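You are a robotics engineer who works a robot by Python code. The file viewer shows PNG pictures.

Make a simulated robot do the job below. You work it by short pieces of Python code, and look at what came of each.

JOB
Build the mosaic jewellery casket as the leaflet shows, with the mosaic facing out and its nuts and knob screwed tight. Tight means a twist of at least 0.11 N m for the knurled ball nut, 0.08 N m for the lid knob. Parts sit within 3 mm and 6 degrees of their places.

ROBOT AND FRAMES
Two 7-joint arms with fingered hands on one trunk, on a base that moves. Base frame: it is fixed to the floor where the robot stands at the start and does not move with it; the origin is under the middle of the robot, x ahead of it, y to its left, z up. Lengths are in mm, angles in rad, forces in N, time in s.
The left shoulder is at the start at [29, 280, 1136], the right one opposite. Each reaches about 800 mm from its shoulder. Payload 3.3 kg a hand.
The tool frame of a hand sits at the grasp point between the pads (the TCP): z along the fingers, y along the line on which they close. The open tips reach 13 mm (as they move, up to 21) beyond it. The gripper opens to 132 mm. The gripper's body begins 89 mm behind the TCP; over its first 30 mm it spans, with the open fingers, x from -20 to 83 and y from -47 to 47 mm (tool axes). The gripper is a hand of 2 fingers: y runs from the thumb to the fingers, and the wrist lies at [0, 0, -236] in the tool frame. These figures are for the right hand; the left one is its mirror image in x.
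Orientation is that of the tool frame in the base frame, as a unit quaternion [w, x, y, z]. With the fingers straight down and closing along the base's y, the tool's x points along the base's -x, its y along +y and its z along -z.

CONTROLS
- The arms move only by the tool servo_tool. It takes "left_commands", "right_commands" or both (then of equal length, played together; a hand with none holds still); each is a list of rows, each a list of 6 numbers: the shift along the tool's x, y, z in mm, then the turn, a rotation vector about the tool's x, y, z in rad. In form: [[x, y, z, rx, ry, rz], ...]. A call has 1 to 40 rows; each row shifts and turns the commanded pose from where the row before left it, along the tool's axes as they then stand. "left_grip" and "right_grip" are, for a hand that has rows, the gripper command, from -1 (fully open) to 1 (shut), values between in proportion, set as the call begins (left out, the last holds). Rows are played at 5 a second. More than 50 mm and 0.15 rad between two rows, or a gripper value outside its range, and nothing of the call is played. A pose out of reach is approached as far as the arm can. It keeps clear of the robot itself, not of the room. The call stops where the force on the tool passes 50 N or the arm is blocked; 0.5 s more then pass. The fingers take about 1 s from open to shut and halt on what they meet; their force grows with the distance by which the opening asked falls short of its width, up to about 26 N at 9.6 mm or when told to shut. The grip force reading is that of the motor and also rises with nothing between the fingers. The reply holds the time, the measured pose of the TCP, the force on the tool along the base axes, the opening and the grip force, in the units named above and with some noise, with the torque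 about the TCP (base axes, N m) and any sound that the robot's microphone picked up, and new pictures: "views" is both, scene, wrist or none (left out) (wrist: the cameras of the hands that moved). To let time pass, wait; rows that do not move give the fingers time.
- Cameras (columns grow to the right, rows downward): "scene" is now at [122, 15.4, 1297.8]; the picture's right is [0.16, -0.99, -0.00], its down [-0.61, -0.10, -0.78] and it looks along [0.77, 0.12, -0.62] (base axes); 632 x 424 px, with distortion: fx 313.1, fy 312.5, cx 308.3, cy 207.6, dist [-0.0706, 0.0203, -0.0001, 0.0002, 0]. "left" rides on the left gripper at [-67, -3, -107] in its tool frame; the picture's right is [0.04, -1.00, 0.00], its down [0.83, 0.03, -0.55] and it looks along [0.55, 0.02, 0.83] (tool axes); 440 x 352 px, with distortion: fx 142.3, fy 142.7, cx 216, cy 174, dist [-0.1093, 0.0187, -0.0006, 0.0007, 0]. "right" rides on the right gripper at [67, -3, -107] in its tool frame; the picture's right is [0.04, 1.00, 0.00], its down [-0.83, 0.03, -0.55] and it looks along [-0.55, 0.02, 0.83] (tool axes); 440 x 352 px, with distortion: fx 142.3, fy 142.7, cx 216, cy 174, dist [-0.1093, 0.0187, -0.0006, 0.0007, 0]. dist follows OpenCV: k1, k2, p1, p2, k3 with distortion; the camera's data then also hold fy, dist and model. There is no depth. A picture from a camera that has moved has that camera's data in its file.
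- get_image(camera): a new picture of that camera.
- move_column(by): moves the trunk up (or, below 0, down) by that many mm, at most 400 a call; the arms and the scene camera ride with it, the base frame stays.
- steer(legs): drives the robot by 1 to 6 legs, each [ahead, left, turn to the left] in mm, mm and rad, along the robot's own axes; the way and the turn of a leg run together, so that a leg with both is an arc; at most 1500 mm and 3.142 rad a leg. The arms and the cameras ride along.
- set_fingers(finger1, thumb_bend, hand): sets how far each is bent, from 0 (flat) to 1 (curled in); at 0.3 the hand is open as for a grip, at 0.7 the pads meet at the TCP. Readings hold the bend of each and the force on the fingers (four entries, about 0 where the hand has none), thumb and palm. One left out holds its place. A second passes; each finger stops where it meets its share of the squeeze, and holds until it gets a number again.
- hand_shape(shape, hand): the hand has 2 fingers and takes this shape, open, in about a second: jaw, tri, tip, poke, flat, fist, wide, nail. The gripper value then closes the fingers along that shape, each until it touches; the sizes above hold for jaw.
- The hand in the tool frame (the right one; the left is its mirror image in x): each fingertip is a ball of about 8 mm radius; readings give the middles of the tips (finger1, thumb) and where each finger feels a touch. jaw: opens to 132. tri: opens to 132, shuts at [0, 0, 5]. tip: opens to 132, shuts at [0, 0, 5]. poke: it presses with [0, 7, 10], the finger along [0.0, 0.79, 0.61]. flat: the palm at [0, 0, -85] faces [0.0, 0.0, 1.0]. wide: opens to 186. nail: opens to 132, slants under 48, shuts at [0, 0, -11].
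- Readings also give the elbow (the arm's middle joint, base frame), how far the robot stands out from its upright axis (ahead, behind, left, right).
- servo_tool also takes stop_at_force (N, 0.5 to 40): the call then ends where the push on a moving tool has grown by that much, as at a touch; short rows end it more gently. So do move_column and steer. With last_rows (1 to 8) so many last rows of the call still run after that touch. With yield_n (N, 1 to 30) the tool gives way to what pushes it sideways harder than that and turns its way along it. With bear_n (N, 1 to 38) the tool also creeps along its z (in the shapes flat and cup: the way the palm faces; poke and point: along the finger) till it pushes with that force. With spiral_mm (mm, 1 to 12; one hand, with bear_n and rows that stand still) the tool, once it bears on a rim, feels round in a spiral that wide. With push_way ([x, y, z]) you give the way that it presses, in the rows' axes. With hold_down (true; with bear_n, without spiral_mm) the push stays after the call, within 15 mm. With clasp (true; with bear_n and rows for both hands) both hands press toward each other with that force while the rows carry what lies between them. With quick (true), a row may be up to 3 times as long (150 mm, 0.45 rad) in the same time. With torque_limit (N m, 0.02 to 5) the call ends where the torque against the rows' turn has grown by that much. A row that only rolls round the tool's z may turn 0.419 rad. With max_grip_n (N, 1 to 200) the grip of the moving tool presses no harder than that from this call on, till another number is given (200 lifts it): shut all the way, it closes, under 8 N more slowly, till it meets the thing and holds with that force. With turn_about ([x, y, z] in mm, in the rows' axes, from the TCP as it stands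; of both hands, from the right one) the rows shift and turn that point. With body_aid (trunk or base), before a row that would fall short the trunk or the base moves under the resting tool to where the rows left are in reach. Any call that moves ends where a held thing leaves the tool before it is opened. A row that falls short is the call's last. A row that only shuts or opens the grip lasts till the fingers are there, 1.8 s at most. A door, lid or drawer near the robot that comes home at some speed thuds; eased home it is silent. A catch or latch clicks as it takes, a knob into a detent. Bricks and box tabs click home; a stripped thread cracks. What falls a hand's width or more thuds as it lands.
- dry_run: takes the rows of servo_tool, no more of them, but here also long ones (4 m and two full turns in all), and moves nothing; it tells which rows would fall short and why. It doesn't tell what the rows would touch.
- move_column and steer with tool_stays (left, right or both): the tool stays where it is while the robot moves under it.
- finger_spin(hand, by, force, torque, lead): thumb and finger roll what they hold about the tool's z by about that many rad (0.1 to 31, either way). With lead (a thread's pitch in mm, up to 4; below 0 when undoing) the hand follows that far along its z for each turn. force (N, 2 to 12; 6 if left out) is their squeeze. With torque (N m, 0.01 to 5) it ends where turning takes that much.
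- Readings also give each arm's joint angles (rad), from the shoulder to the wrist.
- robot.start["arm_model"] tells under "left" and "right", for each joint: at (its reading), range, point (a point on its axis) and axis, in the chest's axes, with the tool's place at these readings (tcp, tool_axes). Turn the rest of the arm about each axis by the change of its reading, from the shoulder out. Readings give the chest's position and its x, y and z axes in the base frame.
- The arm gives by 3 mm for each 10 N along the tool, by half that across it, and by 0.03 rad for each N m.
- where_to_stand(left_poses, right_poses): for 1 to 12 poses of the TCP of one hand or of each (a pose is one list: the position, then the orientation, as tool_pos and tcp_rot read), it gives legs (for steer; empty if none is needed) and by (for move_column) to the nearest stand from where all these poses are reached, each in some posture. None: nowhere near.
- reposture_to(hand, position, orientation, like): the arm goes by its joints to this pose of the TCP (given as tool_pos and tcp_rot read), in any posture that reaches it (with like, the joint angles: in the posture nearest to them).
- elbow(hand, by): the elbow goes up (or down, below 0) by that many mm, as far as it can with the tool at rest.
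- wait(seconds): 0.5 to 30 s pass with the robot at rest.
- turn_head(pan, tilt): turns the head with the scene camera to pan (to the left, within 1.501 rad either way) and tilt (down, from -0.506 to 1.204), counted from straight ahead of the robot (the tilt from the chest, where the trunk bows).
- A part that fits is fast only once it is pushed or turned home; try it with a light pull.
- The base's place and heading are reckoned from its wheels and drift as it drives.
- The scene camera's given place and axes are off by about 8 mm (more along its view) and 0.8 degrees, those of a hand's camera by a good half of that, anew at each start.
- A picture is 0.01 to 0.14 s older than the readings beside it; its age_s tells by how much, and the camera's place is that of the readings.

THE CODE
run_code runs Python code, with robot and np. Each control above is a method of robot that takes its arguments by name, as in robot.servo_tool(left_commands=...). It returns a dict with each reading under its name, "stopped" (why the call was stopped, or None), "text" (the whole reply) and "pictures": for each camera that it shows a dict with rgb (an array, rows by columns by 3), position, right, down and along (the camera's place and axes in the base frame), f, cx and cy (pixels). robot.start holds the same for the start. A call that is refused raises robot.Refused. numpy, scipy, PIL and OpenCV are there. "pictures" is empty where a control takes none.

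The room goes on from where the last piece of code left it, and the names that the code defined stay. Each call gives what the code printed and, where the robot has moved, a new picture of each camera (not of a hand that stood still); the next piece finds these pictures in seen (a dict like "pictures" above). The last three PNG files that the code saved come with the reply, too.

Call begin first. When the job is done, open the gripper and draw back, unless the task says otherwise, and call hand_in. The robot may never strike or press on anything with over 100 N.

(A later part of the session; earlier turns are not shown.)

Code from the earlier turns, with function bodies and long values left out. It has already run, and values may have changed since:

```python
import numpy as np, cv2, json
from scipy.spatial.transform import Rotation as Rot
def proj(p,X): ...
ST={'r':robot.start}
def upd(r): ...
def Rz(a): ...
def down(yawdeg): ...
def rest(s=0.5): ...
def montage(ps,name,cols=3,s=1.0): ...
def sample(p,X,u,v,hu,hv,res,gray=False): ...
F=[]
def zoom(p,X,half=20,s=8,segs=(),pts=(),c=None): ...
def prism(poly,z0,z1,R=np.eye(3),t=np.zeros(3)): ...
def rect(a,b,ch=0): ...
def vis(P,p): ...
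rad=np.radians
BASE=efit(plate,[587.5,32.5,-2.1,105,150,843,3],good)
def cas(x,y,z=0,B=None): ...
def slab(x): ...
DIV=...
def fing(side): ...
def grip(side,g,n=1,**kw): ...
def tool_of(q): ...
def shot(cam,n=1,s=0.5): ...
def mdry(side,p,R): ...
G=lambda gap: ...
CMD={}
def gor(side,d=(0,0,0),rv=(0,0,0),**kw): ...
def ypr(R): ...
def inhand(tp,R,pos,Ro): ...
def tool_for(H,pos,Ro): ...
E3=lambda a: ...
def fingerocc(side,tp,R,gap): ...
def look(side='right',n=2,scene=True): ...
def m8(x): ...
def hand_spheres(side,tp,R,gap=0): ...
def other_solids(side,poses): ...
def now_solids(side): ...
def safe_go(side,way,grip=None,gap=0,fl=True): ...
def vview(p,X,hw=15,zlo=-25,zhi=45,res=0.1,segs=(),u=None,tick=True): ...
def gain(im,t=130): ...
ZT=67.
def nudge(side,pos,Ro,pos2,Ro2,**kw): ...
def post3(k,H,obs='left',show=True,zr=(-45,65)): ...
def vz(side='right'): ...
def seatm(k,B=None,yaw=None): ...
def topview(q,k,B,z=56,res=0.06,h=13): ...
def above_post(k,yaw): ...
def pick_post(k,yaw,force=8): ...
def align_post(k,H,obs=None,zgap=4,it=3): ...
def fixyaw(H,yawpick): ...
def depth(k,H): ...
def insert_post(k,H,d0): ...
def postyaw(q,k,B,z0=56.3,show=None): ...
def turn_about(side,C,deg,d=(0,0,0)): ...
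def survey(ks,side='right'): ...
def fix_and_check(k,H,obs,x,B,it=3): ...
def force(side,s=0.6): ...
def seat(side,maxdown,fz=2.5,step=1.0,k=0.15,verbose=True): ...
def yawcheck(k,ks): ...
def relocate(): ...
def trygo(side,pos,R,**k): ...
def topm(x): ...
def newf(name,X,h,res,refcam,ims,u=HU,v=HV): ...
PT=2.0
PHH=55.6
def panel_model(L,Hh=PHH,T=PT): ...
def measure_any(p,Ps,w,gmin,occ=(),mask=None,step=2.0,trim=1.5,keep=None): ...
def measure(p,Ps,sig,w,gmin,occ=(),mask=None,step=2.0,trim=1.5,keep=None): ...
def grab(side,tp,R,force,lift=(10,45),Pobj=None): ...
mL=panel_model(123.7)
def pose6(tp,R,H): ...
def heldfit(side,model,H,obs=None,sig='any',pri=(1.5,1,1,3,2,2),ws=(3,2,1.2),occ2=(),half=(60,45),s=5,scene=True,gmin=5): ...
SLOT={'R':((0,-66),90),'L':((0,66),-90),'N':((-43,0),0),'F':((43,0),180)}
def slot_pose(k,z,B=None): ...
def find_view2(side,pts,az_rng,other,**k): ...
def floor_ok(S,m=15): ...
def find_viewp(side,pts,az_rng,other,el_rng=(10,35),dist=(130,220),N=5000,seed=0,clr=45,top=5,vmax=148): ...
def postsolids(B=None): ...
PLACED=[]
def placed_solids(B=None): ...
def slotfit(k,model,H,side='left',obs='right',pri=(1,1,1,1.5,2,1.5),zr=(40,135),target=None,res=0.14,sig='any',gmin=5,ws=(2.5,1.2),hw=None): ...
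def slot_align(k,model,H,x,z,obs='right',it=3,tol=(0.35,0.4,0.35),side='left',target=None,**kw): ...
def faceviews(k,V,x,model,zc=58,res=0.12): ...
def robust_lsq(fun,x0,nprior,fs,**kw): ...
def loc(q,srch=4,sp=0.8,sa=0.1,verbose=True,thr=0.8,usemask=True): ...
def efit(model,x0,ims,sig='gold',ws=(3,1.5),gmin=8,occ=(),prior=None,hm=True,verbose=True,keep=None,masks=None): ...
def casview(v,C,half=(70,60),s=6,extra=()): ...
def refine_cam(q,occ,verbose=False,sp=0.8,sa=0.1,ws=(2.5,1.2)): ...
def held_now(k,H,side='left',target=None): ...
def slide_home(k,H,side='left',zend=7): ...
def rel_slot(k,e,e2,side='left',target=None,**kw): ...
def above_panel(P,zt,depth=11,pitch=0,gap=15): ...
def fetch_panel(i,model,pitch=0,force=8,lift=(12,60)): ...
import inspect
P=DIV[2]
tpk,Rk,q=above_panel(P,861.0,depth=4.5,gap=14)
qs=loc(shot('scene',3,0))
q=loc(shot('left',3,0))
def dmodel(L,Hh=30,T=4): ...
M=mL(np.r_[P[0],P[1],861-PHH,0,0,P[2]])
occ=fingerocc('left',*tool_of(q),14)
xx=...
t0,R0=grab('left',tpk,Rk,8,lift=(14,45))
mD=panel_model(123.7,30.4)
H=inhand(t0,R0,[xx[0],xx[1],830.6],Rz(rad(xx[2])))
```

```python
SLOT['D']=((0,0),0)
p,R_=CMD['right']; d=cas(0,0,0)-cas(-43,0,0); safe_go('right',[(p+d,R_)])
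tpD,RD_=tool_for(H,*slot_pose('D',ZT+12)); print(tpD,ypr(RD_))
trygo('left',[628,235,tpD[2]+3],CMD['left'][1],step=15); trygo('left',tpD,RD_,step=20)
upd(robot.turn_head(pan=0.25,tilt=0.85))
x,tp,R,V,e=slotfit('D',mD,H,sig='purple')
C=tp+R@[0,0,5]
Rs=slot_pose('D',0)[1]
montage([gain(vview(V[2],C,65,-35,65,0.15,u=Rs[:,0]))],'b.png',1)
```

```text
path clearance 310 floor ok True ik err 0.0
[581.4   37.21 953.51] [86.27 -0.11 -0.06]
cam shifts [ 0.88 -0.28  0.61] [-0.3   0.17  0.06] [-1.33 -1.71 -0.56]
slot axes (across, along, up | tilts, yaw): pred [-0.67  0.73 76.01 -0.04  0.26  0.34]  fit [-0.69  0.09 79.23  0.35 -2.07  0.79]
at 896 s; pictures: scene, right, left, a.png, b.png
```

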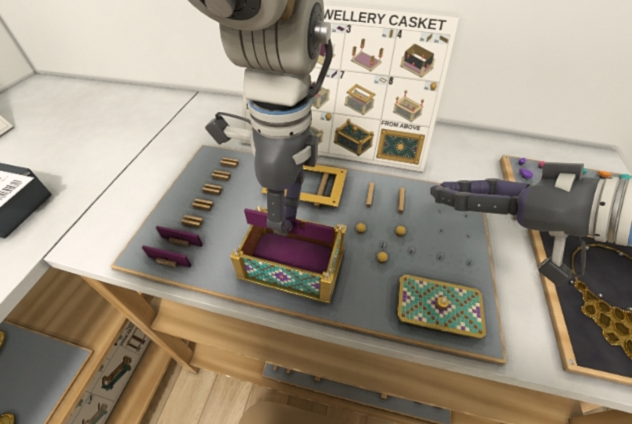

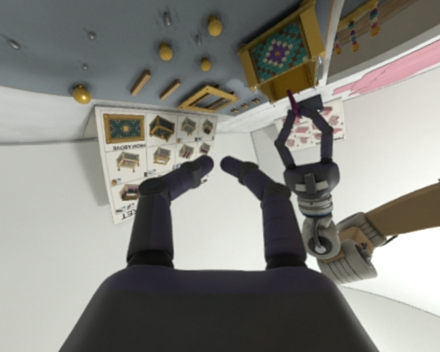

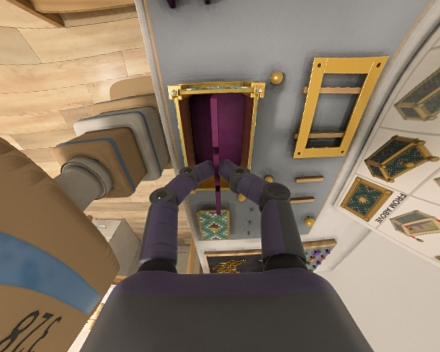

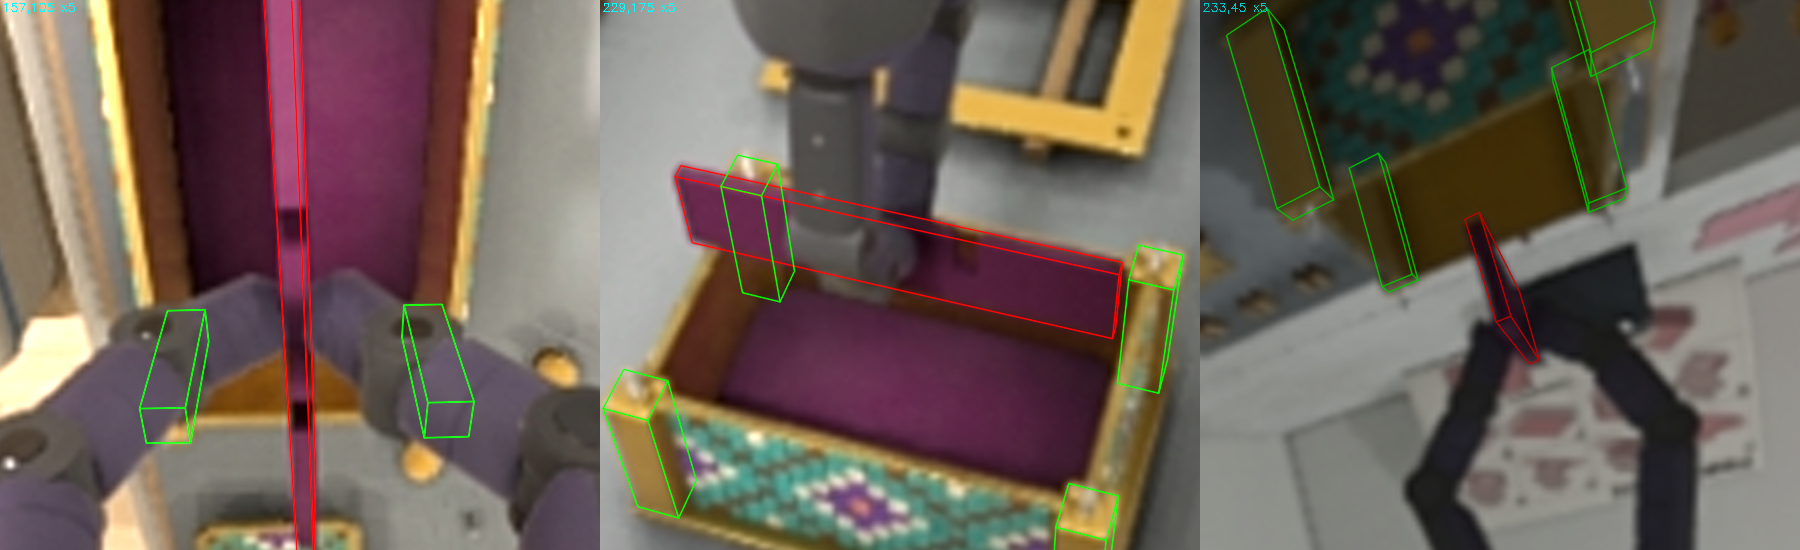

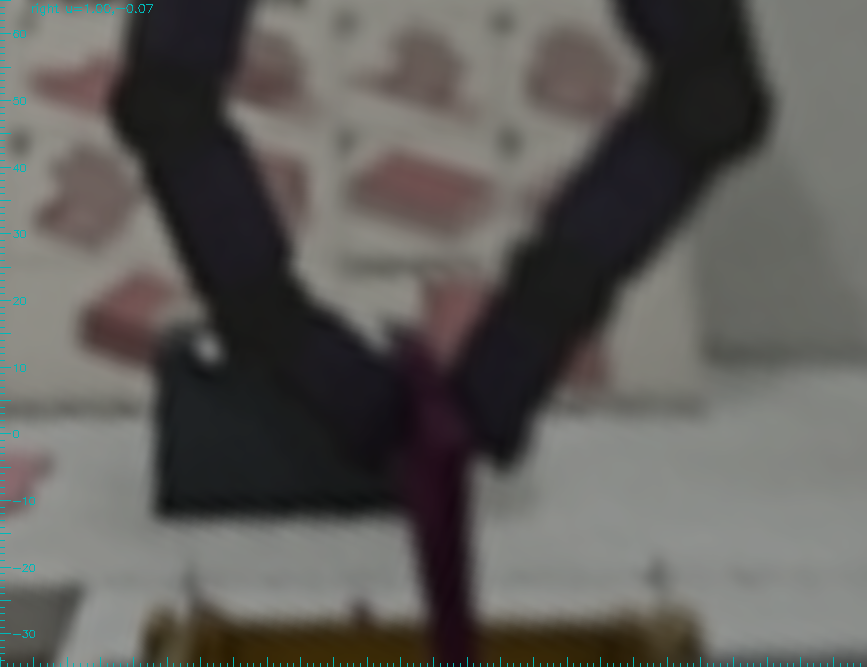

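```python
H=inhand(tp,R,x[:3],E3(x[3:]))
rel_slot('D',e,[0,0,64,0,0,0],step=4)
x,tp,R,V,e=slotfit('D',mD,H,sig='purple',pri=(0.7,1,0.7,1,0.7,0.5))
ends=[gain(zoom(V[0],cas(0,62,75),(22,22),10,vis(mD(x)[0],V[0]))),gain(zoom(V[0],cas(0,62,75),(22,22),10)),gain(zoom(V[1],cas(0,-62,70),(22,22),10,vis(mD(x)[0],V[1]))),gain(zoom(V[1],cas(0,62,70),(22,22),10,vis(mD(x)[0],V[1])))]
montage(ends,'b.png',4)
```

```text
cam shifts [ 1.   -0.37  0.45] [-0.32  0.18  0.1 ] [-1.49 -1.63 -0.49]
slot axes (across, along, up | tilts, yaw): pred [ 0.7   0.15 65.94 -0.01 -0.1   0.01]  fit [ 0.73 -0.41 66.95 -0.75  0.04  0.12]
at 898 s; pictures: scene, left, a.png, b.png
```

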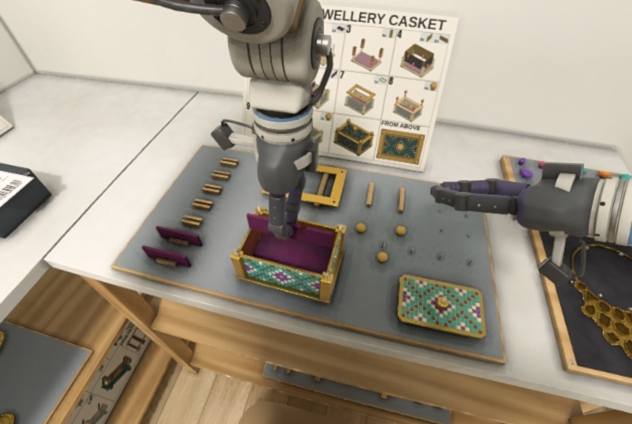

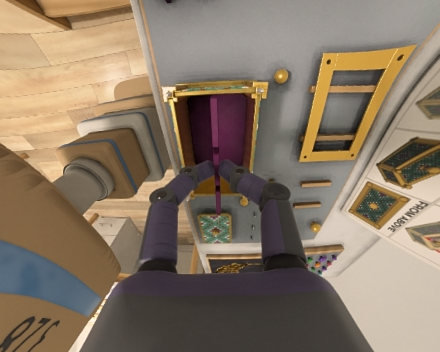

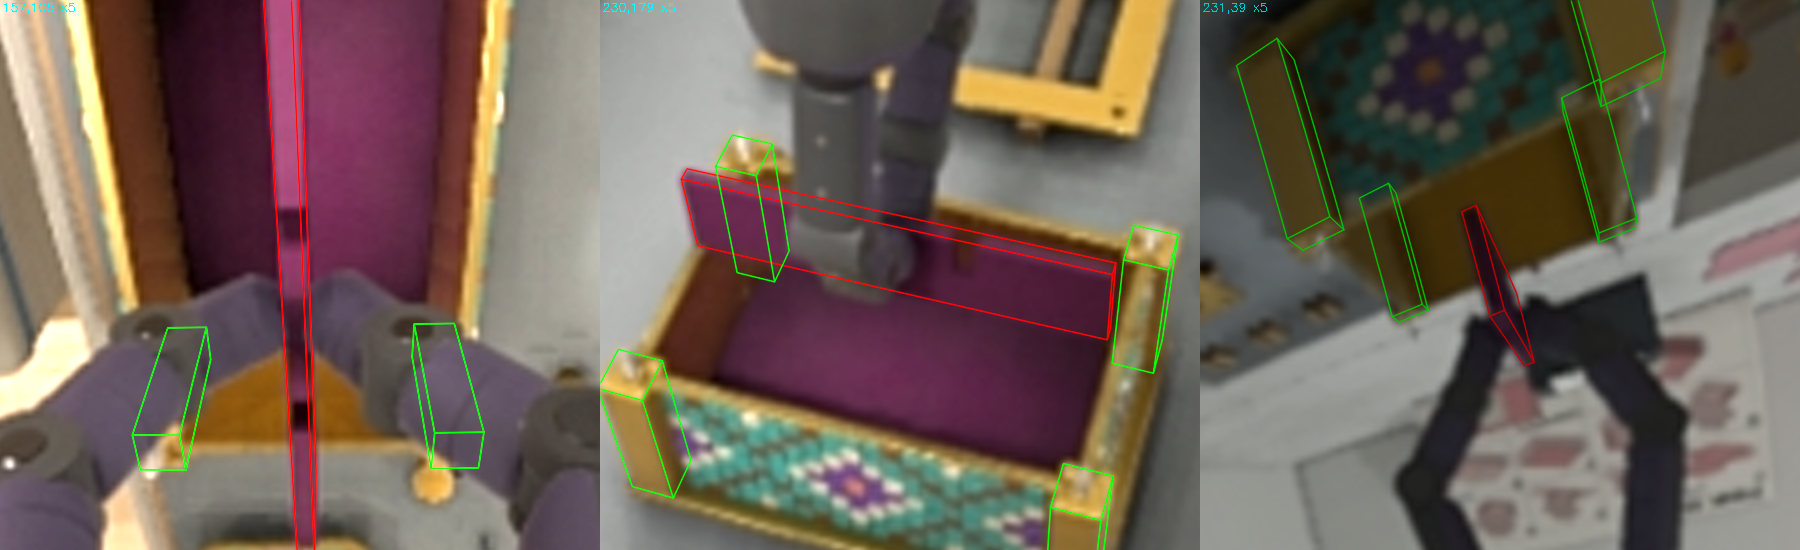

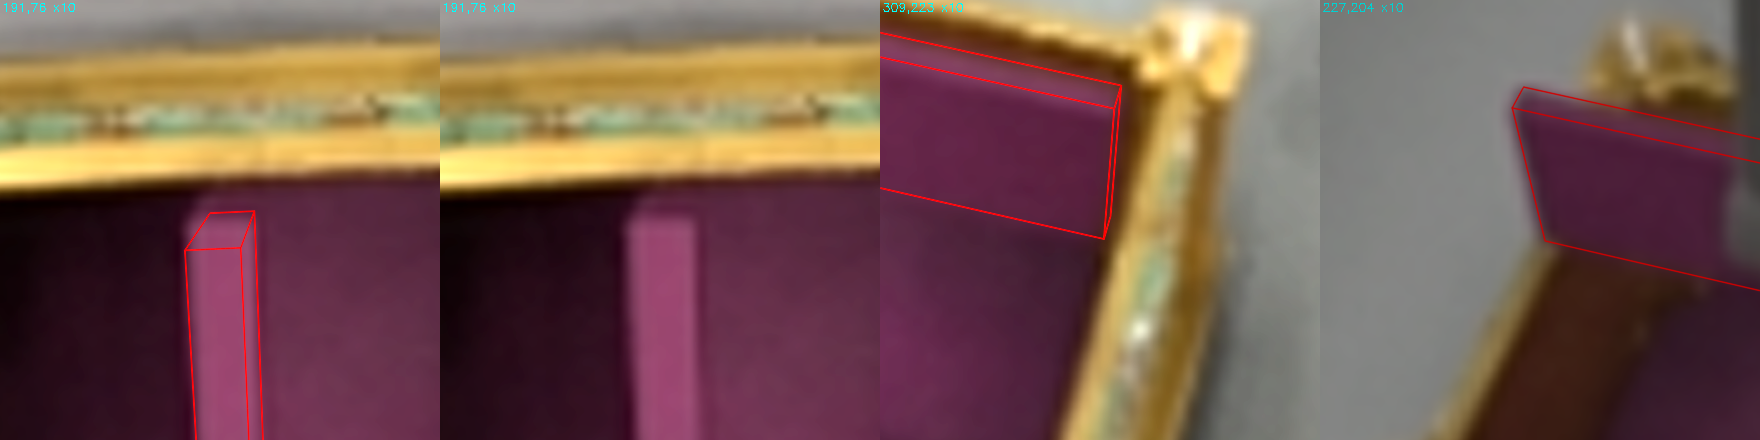

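```python
pts=[cas(0,-62,66),cas(0,-62,96),cas(-43,-66,56),cas(43,-66,56),cas(0,0,35),cas(0,40,35)]
oth=now_solids('left')
oth=np.r_[oth,hand_spheres('left',CMD['left'][0]-[0,0,62],CMD['left'][1])]
C=find_viewp('right',pts,(-97,-91),oth,el_rng=(35,55),dist=(130,200),N=6000,clr=60)
```

```text
0.88 tp [498.65 -74.35 888.8 ] z [-0.54  0.74 -0.4 ] az,el [-92.81  35.87] D 150 [326.  85.] q [ 1.48  0.42 -1.77  1.54 -0.64  0.88  2.88]
0.88 tp [486.12 -57.25 907.29] z [-0.38  0.8  -0.47] az,el [-95.26  41.58] D 146 [304.  59.] q [ 1.88  0.36 -2.4   1.87  0.22  0.57 -2.47]
0.87 tp [ 485.64 -110.83  904.7 ] z [-0.11  0.13 -0.99] az,el [-96.21  36.07] D 181 [ 64. 107.] q [ 2.32 -0.01 -2.11  2.   -0.62  0.48 -0.77]
0.87 tp [ 519.65 -128.63  884.82] z [-0.62  0.47 -0.62] az,el [-93.17  36.42] D 178 [362.  81.] q [ 1.77  0.21 -2.06  1.32 -0.85  1.12  2.32]
0.86 tp [ 638.38 -116.52  891.03] z [-0.03  0.09 -1.  ] az,el [-91.96  39.75] D 165 [362.  96.] q [ 2.06 -0.13 -2.15  1.26 -0.98  0.65  1.51]
at 898 s; pictures: none, as the robot has not moved
```

```python
_fo=floor_ok
def hi_view(*a,m=55,**k):
    global floor_ok
    floor_ok=lambda S,mm=15:_fo(S,max(mm,m))
    try: return find_viewp(*a,**k)
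    finally: floor_ok=_fo
for yw in (176,):
    oth=np.r_[oth,hand_spheres('left',cas(0,-21,35),down(yw)),hand_spheres('left',cas(0,-21,95),down(yw))]
C=hi_view('right',pts,(-97,-91),oth,el_rng=(42,56),dist=(150,230),N=9000,clr=60,top=8)
print(ST['r']['right_joint angles'])
```

```text
0.79 tp [478.19 -83.74 928.92] z [-0.44  0.76 -0.48] az,el [-96.21  42.98] D 175 [320.  52.] q [ 1.98  0.39 -2.44  1.89  0.21  0.71 -2.47]
0.76 tp [665.66 -86.5  935.69] z [ 0.43  0.74 -0.52] az,el [-92.48  43.43] D 176 [140.  47.] q [ 1.71  0.6  -1.91  1.99 -0.26 -0.26  2.24]
0.74 tp [ 491.49 -118.28  926.58] z [-0.58  0.63 -0.52] az,el [-93.03  42.51] D 192 [340.  61.] q [ 1.55  0.46 -1.56  1.58 -1.09  0.88  2.88]
0.73 tp [ 654.12 -111.79  926.96] z [ 0.66  0.58 -0.48] az,el [-95.12  43.94] D 180 [93. 75.] q [ 1.66  0.61 -1.93  2.21 -0.25 -0.79  2.74]
0.73 tp [481.99 -68.74 934.37] z [-0.38  0.83 -0.41] az,el [-95.65  43.29] D 174 [313.  72.] q [ 1.9   0.45 -2.36  1.92  0.2   0.61 -2.47]
0.71 tp [ 662.41 -112.73  941.15] z [ 0.62  0.66 -0.42] az,el [-93.27  42.9 ] D 193 [95. 76.] q [ 1.62  0.69 -1.92  2.18 -0.11 -0.63  2.5 ]
0.71 tp [ 501.14 -146.14  925.52] z [-0.63  0.42 -0.65] az,el [-96.56  44.5 ] D 203 [375.  71.] q [ 1.88  0.27 -2.01  1.47 -0.94  1.13  2.57]
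0.7 tp [488.87 -59.19 937.24] z [-0.35  0.83 -0.42] az,el [-91.4   44.91] D 167 [301.  74.] q [ 1.9   0.44 -2.32  1.92  0.17  0.57 -2.34]
[1.974, 0.915, -2.046, 2.26, -0.216, -0.187, 0.501]
at 898 s; pictures: none, as the robot has not moved
```

```python
c=C[1]
way=[(np.array([660,-150,1000.]),c[2]),(c[1]+[0,-10,15],c[2])]
print(mdry('right',*way[0]))
safe_go('right',way)
print(ST['r']['right_joint angles'])
x,tp,R,V,e=slotfit('D',mD,H,sig='purple',pri=(0.7,1,0.7,1,1.5,0.5))
Rs=slot_pose('D',0)[1]
montage([gain(vview(V[2],cas(0,-62,66),25,-25,45,0.1,vis(mD(x)[0],V[2]),u=Rs[:,0])),gain(vview(V[2],cas(0,-62,66),25,-25,45,0.1,u=Rs[:,0]))],'b.png',2)
```

```text
every row is in reach
path clearance 92 floor ok True ik err 0.1
[1.794, 0.642, -1.934, 2.037, -0.274, -0.241, 2.29]
cam shifts [ 1.03 -0.32  0.48] [-0.29  0.32  0.09] [ 0.14 -0.36  0.37]
slot axes (across, along, up | tilts, yaw): pred [ 0.79  0.65 66.23 -0.01 -0.06  0.  ]  fit [ 0.72  0.04 67.16 -1.    0.48  0.21]
at 904 s; pictures: scene, right, a.png, b.png
```

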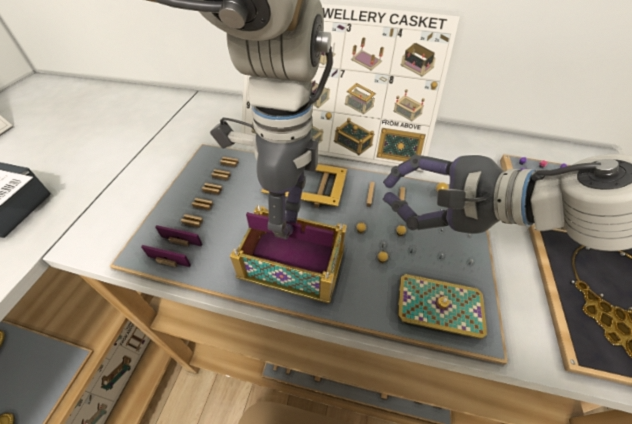

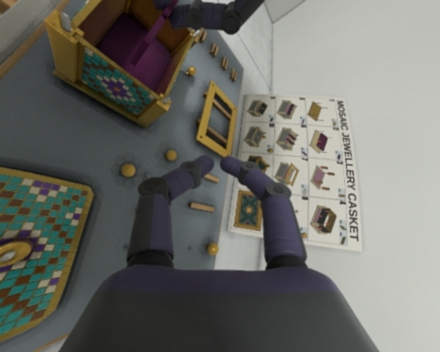

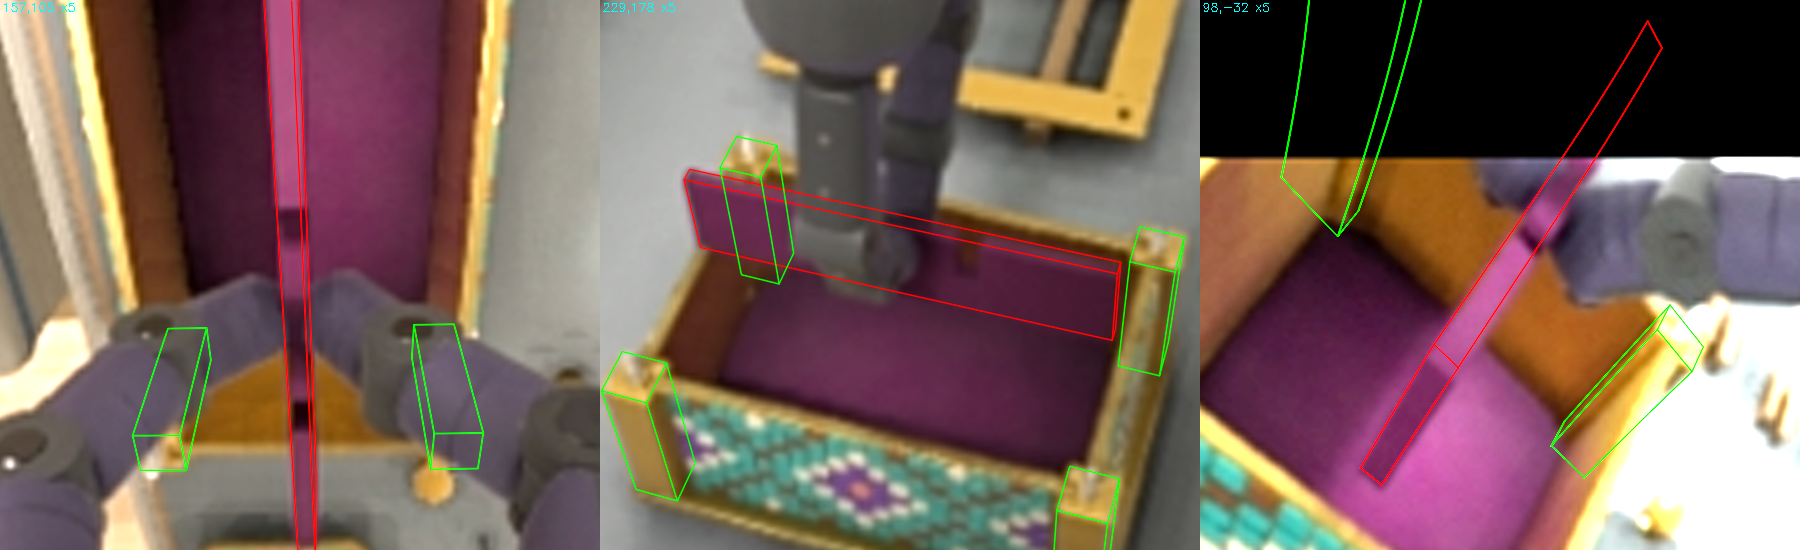

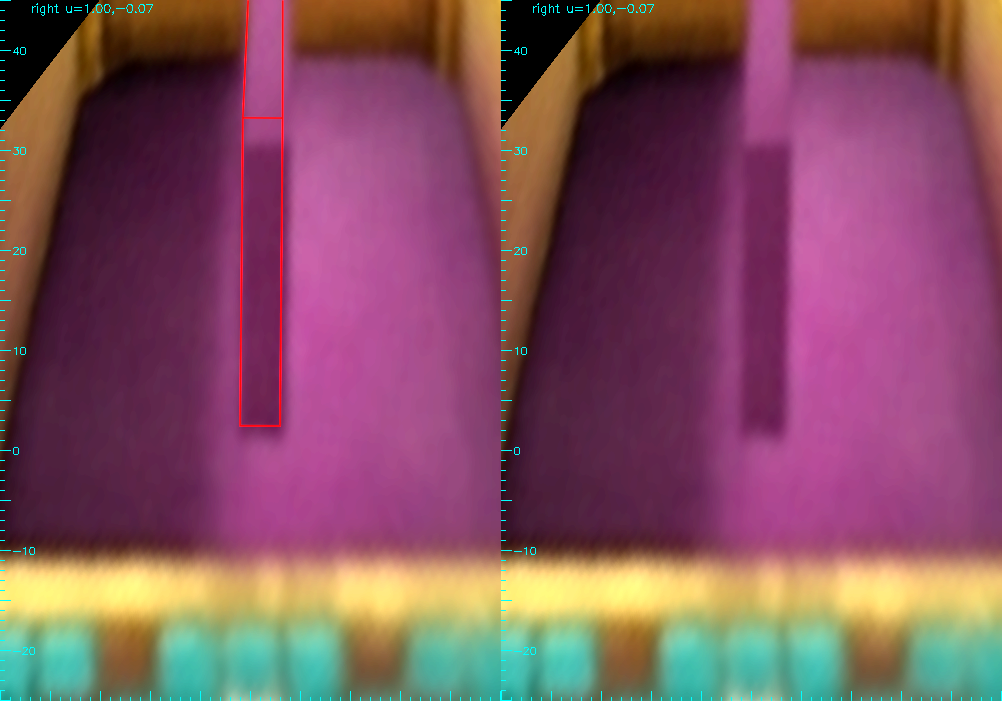

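```python
def efit2(models,x0,ims,sig='any',ws=(2.5,1.2),gmin=4,occ=(),prior=None,verbose=True):
    x=np.array(x0,float); x0=x.copy()
    for w in ws:
        M=[]
        for p,ml in zip(ims,models):
            for mod in ml:
                m=measure(p,mod(x),sig,w,gmin,occ,None)
                if m: M.append((p,mod,np.array([e[:3] for e in m]),np.array([e[3] for e in m]),np.array([e[4] for e in m]),np.array([e[5] for e in m])))
        def res(d):
            o=[]
            for p,mod,I,s,q,n in M:
                Ps=mod(x0+d); off=np.cumsum([0]+[len(P['V']) for P in Ps]); V=np.concatenate([P['V'] for P in Ps])
                A=V[off[I[:,0]]+I[:,1]];B=V[off[I[:,0]]+I[:,2]]; o.append(((proj(p,A+s[:,None]*(B-A))-q)*n).sum(1))
            o.append(d*(0.5/np.array(prior,float)))
            return np.concatenate(o)
        s=robust_lsq(res,x-x0,len(x),0.3); x=x0+s.x
    r=s.fun[:-len(x)]; sd=np.sqrt(np.diag(np.linalg.inv(s.jac.T@s.jac)))*0.5
    if verbose: print('fit',x,'sd',sd,'n',[len(m[3]) for m in M],'med',round(float(np.median(abs(r))),2))
    return x
def boxp(x0,x1,y0,y1,z0,z1,R,t): return prism([(x1,y0),(x1,y1),(x0,y1),(x0,y0)],z0,z1,R,t)
def face(which,p_,Rs):
    # e = across, along, up, 3 angles, L, H, T in slot axes
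    def f(e):
        R=Rs@E3(e[3:6]); t=p_+Rs@e[:3]; L,Hh,T=e[6]/2,e[7],e[8]/2; k=0.02
        b={'top':(-T,T,-L,L,Hh-k,Hh),'end-':(-T,T,-L,-L+k,0,Hh),'end+':(-T,T,L-k,L,0,Hh),'side-':(-T,-T+k,-L,L,0,Hh),'side+':(T-k,T,-L,L,0,Hh),'all':(-T,T,-L,L,0,Hh)}[which]
        return [boxp(*b,R,t)]
    return f
p_,Rs=slot_pose('D',0); occ=fingerocc('left',tp,R,1)
e0=np.r_[0.9,0.3,66.5,-0.3,0.3,0.2,125.5,29.5,4.3]
ee=efit2([[face('top',p_,Rs)],[face('all',p_,Rs)],[face('top',p_,Rs),face('end-',p_,Rs)]],e0,V,occ=occ+postsolids()+placed_solids(),prior=[1,1.5,1.5,1,1,1,2,1.5,0.6])
M=face('all',p_,Rs)(ee)[0]
montage([gain(zoom(V[0],cas(0,62,90),(22,22),10,vis(M,V[0]))),gain(zoom(V[2],cas(0,-62,80),(22,22),10,vis(M,V[2]))),gain(zoom(V[1],cas(0,-62,80),(22,22),10,vis(M,V[1]))),gain(zoom(V[1],cas(0,62,80),(22,22),10,vis(M,V[1])))],'b.png',4)
```

```text
fit [  0.83  -0.28  67.03  -0.52   1.04   0.19 125.23  29.8    4.89] sd [0.21 0.3  0.48 0.31 0.42 0.07 0.55 0.59 0.1 ] n [102, 52, 36, 13] med 0.14
at 904 s; pictures: b.png
```

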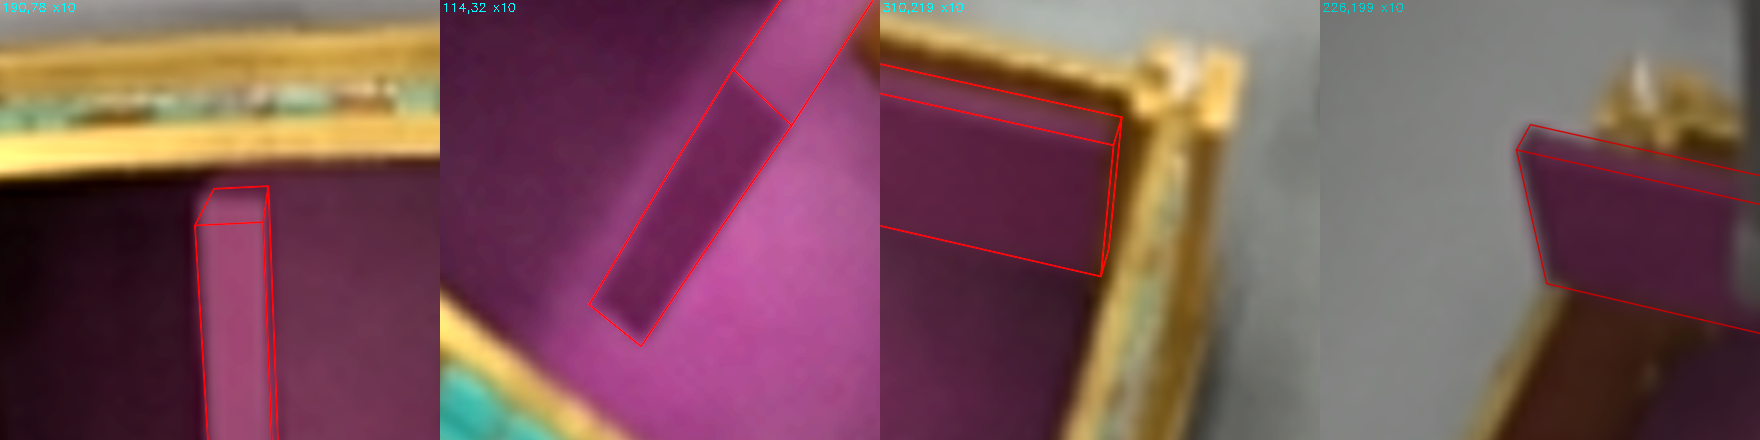

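```python
def tocas(P): return slot_pose('D',0)[1].T@(np.array(P)-cas(0,0,0))
print('cams',[tocas(v['position']) for v in V],'tcp',tocas(tp))
def ctop(v,cx,cy,z,hx,hy,res=0.06,segs=()):
    Rb=Rz(rad(BASE[2])); im=gain(sample(v,cas(cx,cy,z),Rb@[0,-1,0],Rb@[-1,0,0],hy,hx,res)[0]).copy()
    for y in range(int(np.ceil(cy-hy)),int(cy+hy)+1):
        c=int(round((cy+hy-y)/res)); cv2.line(im,(c,0),(c,12 if y%5==0 else 5),(0,255,255),1)
        if y%5==0: cv2.putText(im,str(y),(c-10,24),0,0.4,(0,255,255),1)
    for x_ in range(int(np.ceil(cx-hx)),int(cx+hx)+1):
        r_=int(round((cx+hx-x_)/res)); cv2.line(im,(0,r_),(12 if x_%5==0 else 5,r_),(0,255,255),1)
        if x_%5==0: cv2.putText(im,str(x_),(14,r_+4),0,0.4,(0,255,255),1)
    cv2.putText(im,f"{v['cam']} z={z:.1f}",(40,im.shape[0]-6),0,0.45,(0,255,255),1)
    return im
montage([ctop(V[0],0,62,96.3,10,10),ctop(V[0],0,62,55.6,10,10),ctop(V[0],0,-62,97.3,10,10),ctop(V[2],0,-62,97.3,10,10),ctop(V[2],0,-62,55.6,10,10),ctop(V[1],0,62,96.3,10,10),ctop(V[1],0,62,55.6,10,10),ctop(V[1],0,-62,97.3,10,10),ctop(V[1],0,-62,55.6,10,10),ctop(V[2],0,-62,67.5,10,10)],'b.png',5)
```

```text
cams [array([  7.83,  74.93, 207.6 ]), array([-246.79,  -98.26,  429.8 ]), array([   3.75, -172.18,  192.63])] tcp [ 2.27  1.56 93.72]
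at 904 s; pictures: b.png
```

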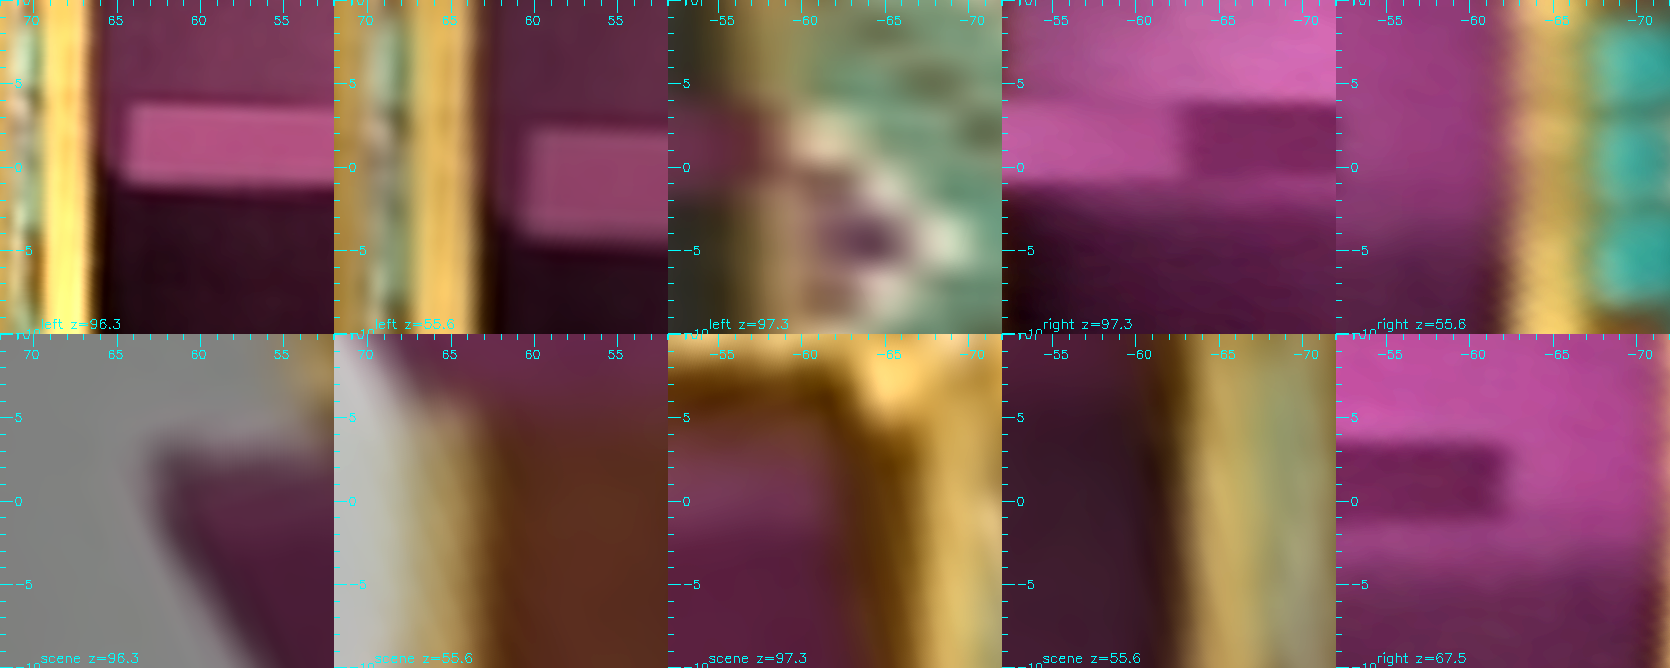

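```python
e=np.array([1.0,1.3,66.0,-0.2,0.7,0.2]); mD=panel_model(124.6,29.6,2.3)
H=inhand(tp,R,p_+Rs@e[:3],Rs@E3(e[3:]))
rel_slot('D',e,[0.1,0,60,0,0.2,0],step=2)
r=gor('left',[0,0,-12],step=1.5,stop_at_force=2,ok=True); print(r['stopped'],force('left'))
def dlook(k,H,model,zt):
    q,qs,tp,R,occ=look('left',3); V=[q,qs,loc(shot('right',3,0),usemask=False,verbose=False)]
    M0=model(pose6(tp,R,H))
    for i in range(3): V[i],e_=refine_cam(V[i],occ+M0+EXTRA+(fingerocc('right',*tool_of(V[i]),ST['r']['right_finger_gap']) if i==2 else []))
    tp,R=tool_of(V[0]); x=pose6(tp,R,H); p_,Rs=slot_pose(k,0)
    e=np.r_[Rs.T@(x[:3]-p_),Rot.from_matrix(Rs.T@E3(x[3:])).as_euler('xyz',degrees=True)]; print('pred',e,'tcp',tocas(tp))
    M=model(x)[0]
    montage([gain(zoom(v,x[:3]+[0,0,20],(60,55),5,vis(M,v))) for v in V],'a.png',3)
    return V,tp,R,e
EXTRA=[]
V,tp,R,e=dlook('D',H,mD,0); zt=e[2]+29.6
montage([ctop(V[0],0,62,zt,10,10),ctop(V[0],0,62,55.6,10,10),ctop(V[2],0,-62,zt,10,10),ctop(V[1],0,62,zt,10,10),ctop(V[1],0,-62,zt,10,10)],'b.png',5)
```

```text
None [ 1.   0.8 -0.6]
pred [-0.22  0.01 48.81  0.03  0.2   0.24] tcp [ 0.8   0.15 76.53]
at 908 s; pictures: scene, left, a.png, b.png
```

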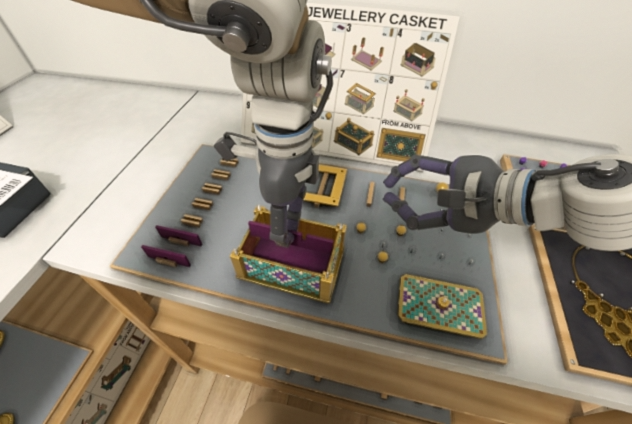

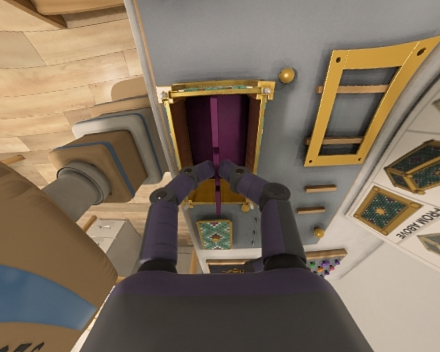

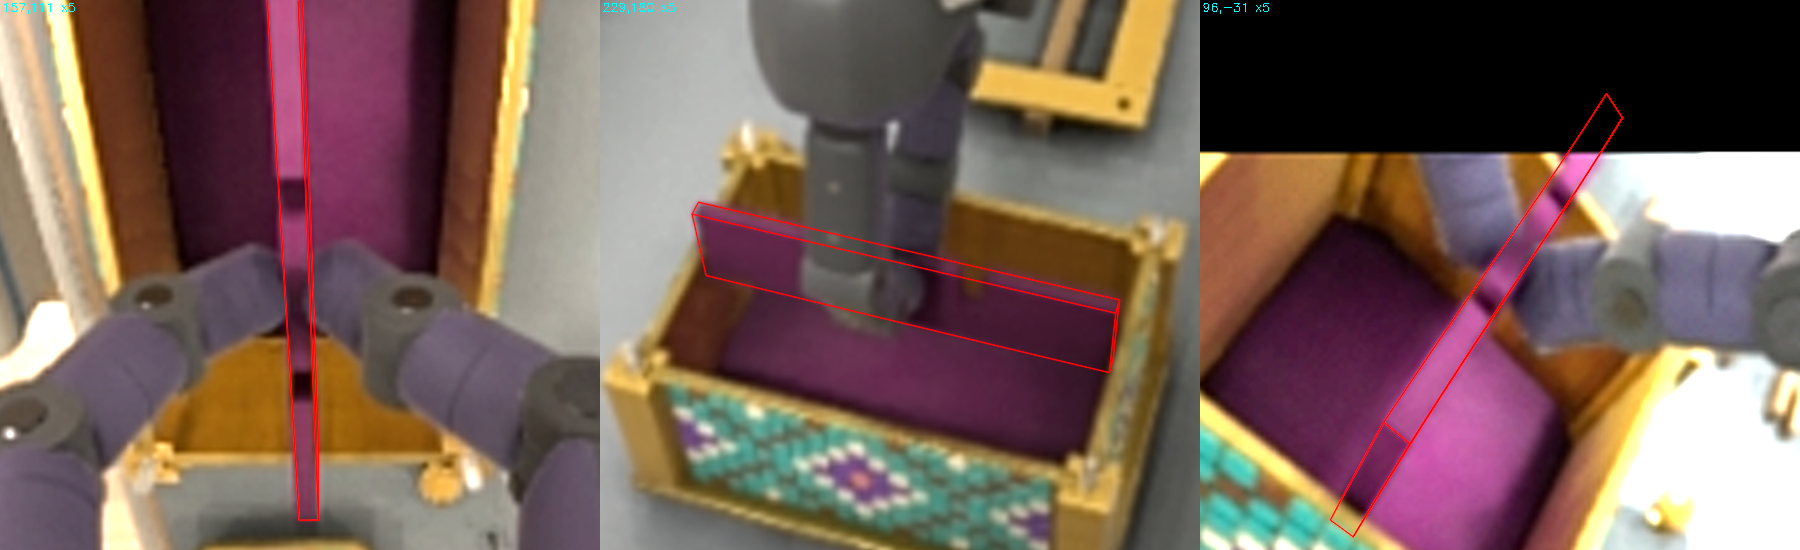

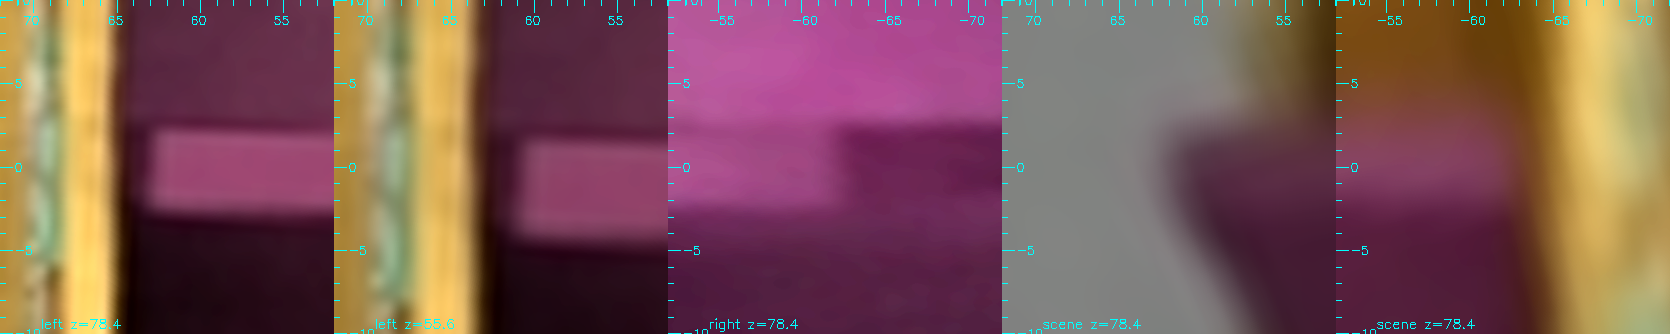

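```python
r=gor('left',[0.1,-0.2,-20],step=2,stop_at_force=2.5,ok=True); print(r['stopped'],force('left'))
if not r['stopped']:
    e,Rs=held_now('D',H)
    lat=-Rs@[e[0],e[1]+0.2,0]*0.5
    r=gor('left',[lat[0],lat[1],-(e[2]-11)],step=2,stop_at_force=2.5,ok=True); print(r['stopped'],force('left')); fing('left')
V,tp,R,e=dlook('D',H,mD,0); zt=e[2]+29.6
montage([ctop(V[0],0,62,zt,10,10),ctop(V[0],0,62,55.6,10,10),ctop(V[2],0,-62,zt,10,10),ctop(V[1],0,62,zt,10,10),ctop(V[1],0,-62,zt,10,10)],'b.png',5)
```

```text
None [-0.6  0.2 -0.6]
  now [ 2.35  0.3  28.29 -0.07  0.1   0.19] [-0.2, 0.1, -0.5]
None [-0.3  0.6 -0.2]
jaw 0.6 [[0.2, 8.4, 5.8], [-0.4, -7.4, 4.8]] [0.7, 0.7] 7.8 [7.8, 0.1, 0.1, 0.1, 7.8, 0.0]
pred [-0.73  0.24 11.64 -0.09  0.05  0.26] tcp [ 0.23  0.45 39.37]
at 915 s; pictures: scene, left, a.png, b.png
```

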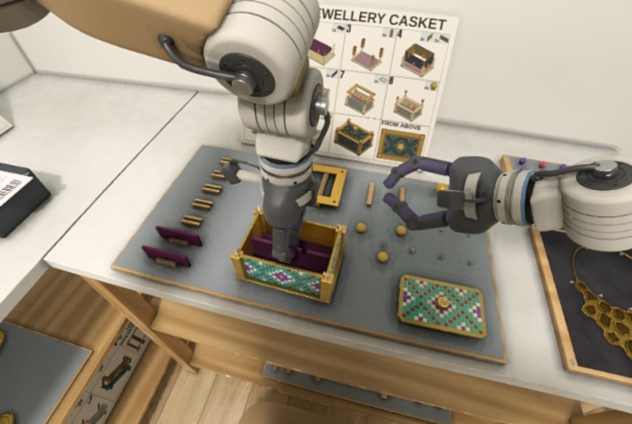

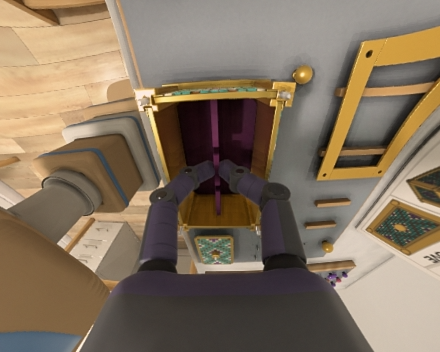

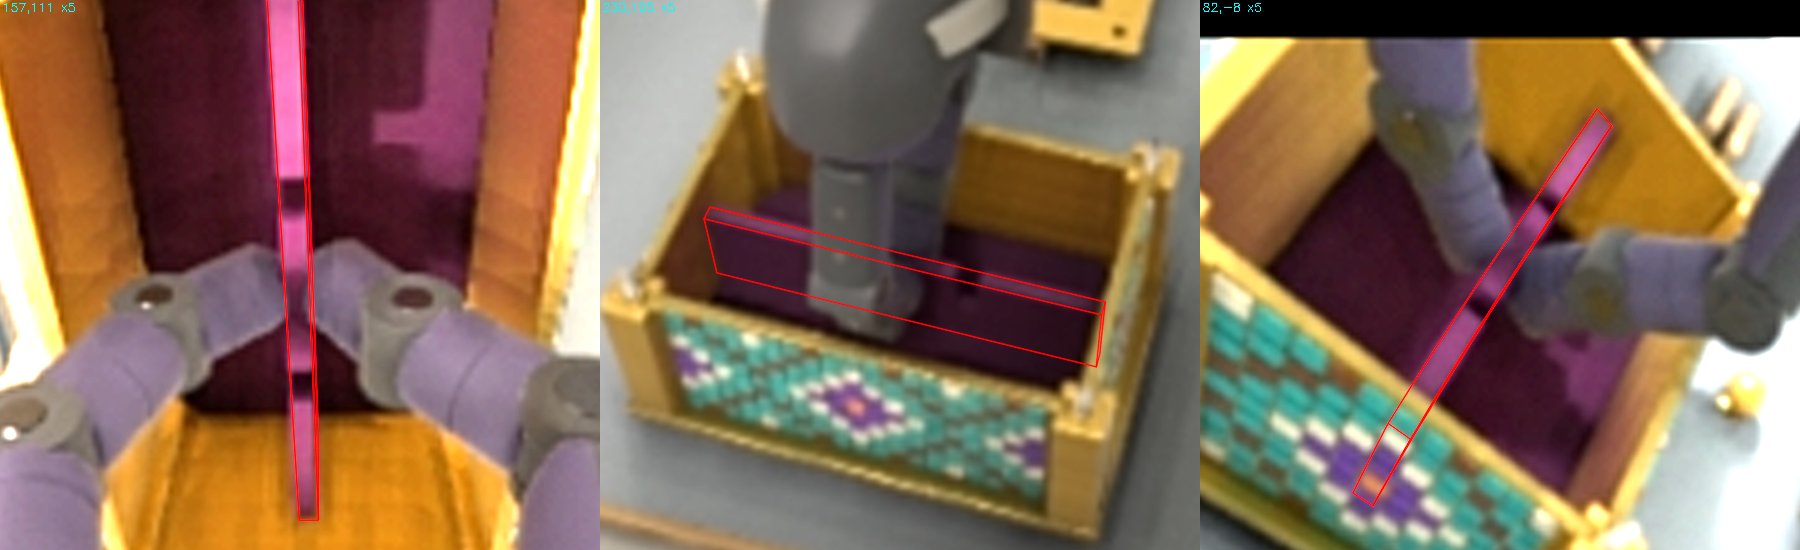

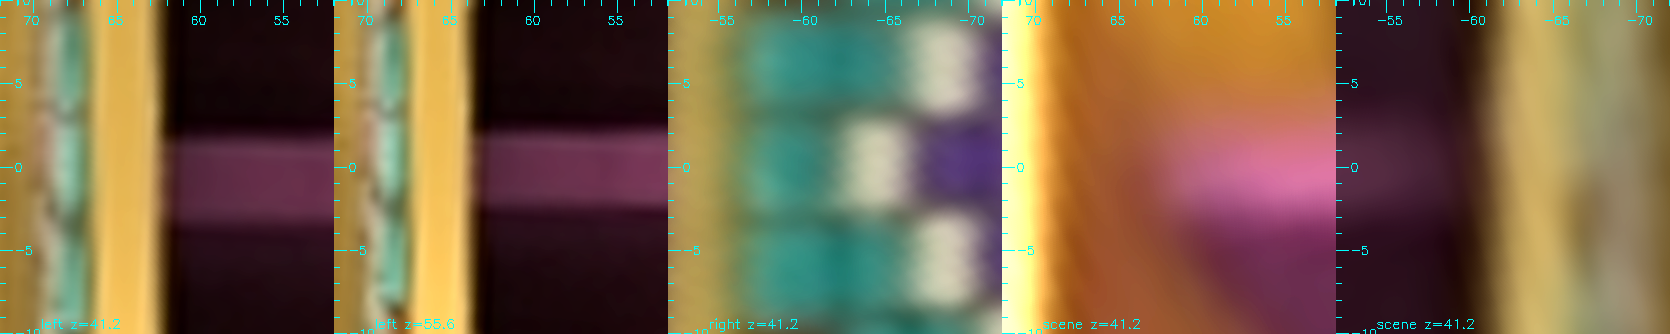

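```python
rel_slot('D',e,[-0.1,0.0,9,0,0.1,0.05],step=1)
z,f=seat('left',9,fz=1.6,step=0.7); fing('left'); print(ST['r']['text'][-900:])
V,tp,R,e=dlook('D',H,mD,0); zt=e[2]+29.6
montage([ctop(V[0],0,45,zt,8,25,0.1),ctop(V[0],0,-45,zt,8,25,0.1),ctop(V[2],0,45,zt,8,25,0.1),ctop(V[2],0,-30,zt,8,25,0.1),ctop(V[1],0,45,zt,8,25,0.1),ctop(V[1],0,-45,zt,8,25,0.1)],'b.png',2)
```

```text
seat: went 2.8 F [ 0.4 -0.1  2.4] gap 0.0
jaw 0.0 [[0.2, 8.4, 5.8], [0.3, -7.4, 4.9]] [0.7, 0.7] 8.4 [8.3, 0.1, 0.1, 0.1, 8.2, 0.0]
, -2.7, 4.5]]
left_joint angles: [2.075, 0.138, -2.018, 1.782, -1.103, 0.394, 0.014]
left_elbow: [520.9, 222.7, 1252.6]
right_tool_pos: [666.5, -97.7, 951.0]
right_tcp_rot: [-0.007, 0.449, 0.747, 0.49]
right_force: [0.5, 0.2, 0.7]
right_mean force: [0.23, -0.33, 0.27]
right_moment: [0.04, 0.02, 0.02]
right_finger_gap: 6.3
right_grasp_force: 0.0
right_shape: jaw
right_bend: [0.69, 0.67]
right_finger forces: [0.0, 0.0, 0.0, 0.0, 0.0, 0.0]
right_fingertips: [[-0.1, 9.6, 5.4], [-0.6, -12.0, 4.4]]
right_joint angles: [1.791, 0.644, -1.936, 2.035, -0.271, -0.241, 2.285]
right_elbow: [469.5, -505.1, 1170.8]
trunk travel left (down, up): [-418.0, 342.0]
robot x, y, heading: [217.7, -63.9, -0.043]
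stands out: [482.0, 311.0, 355.0, 502.0]
chest position: [225.1, -64.5, 1136.5]
chest axes: [[0.9981, -0.0386, -0.0485], [0.0387, 0.9993, 0.0007], [0.0484, -0.0026, 0.9988]]
head pan, tilt: [0.25, 0.85]
pred [-0.4  -0.58  5.92  0.04  0.23 -0.22] tcp [ 0.64 -0.44 33.64]
at 922 s; pictures: scene, left, a.png, b.png
```

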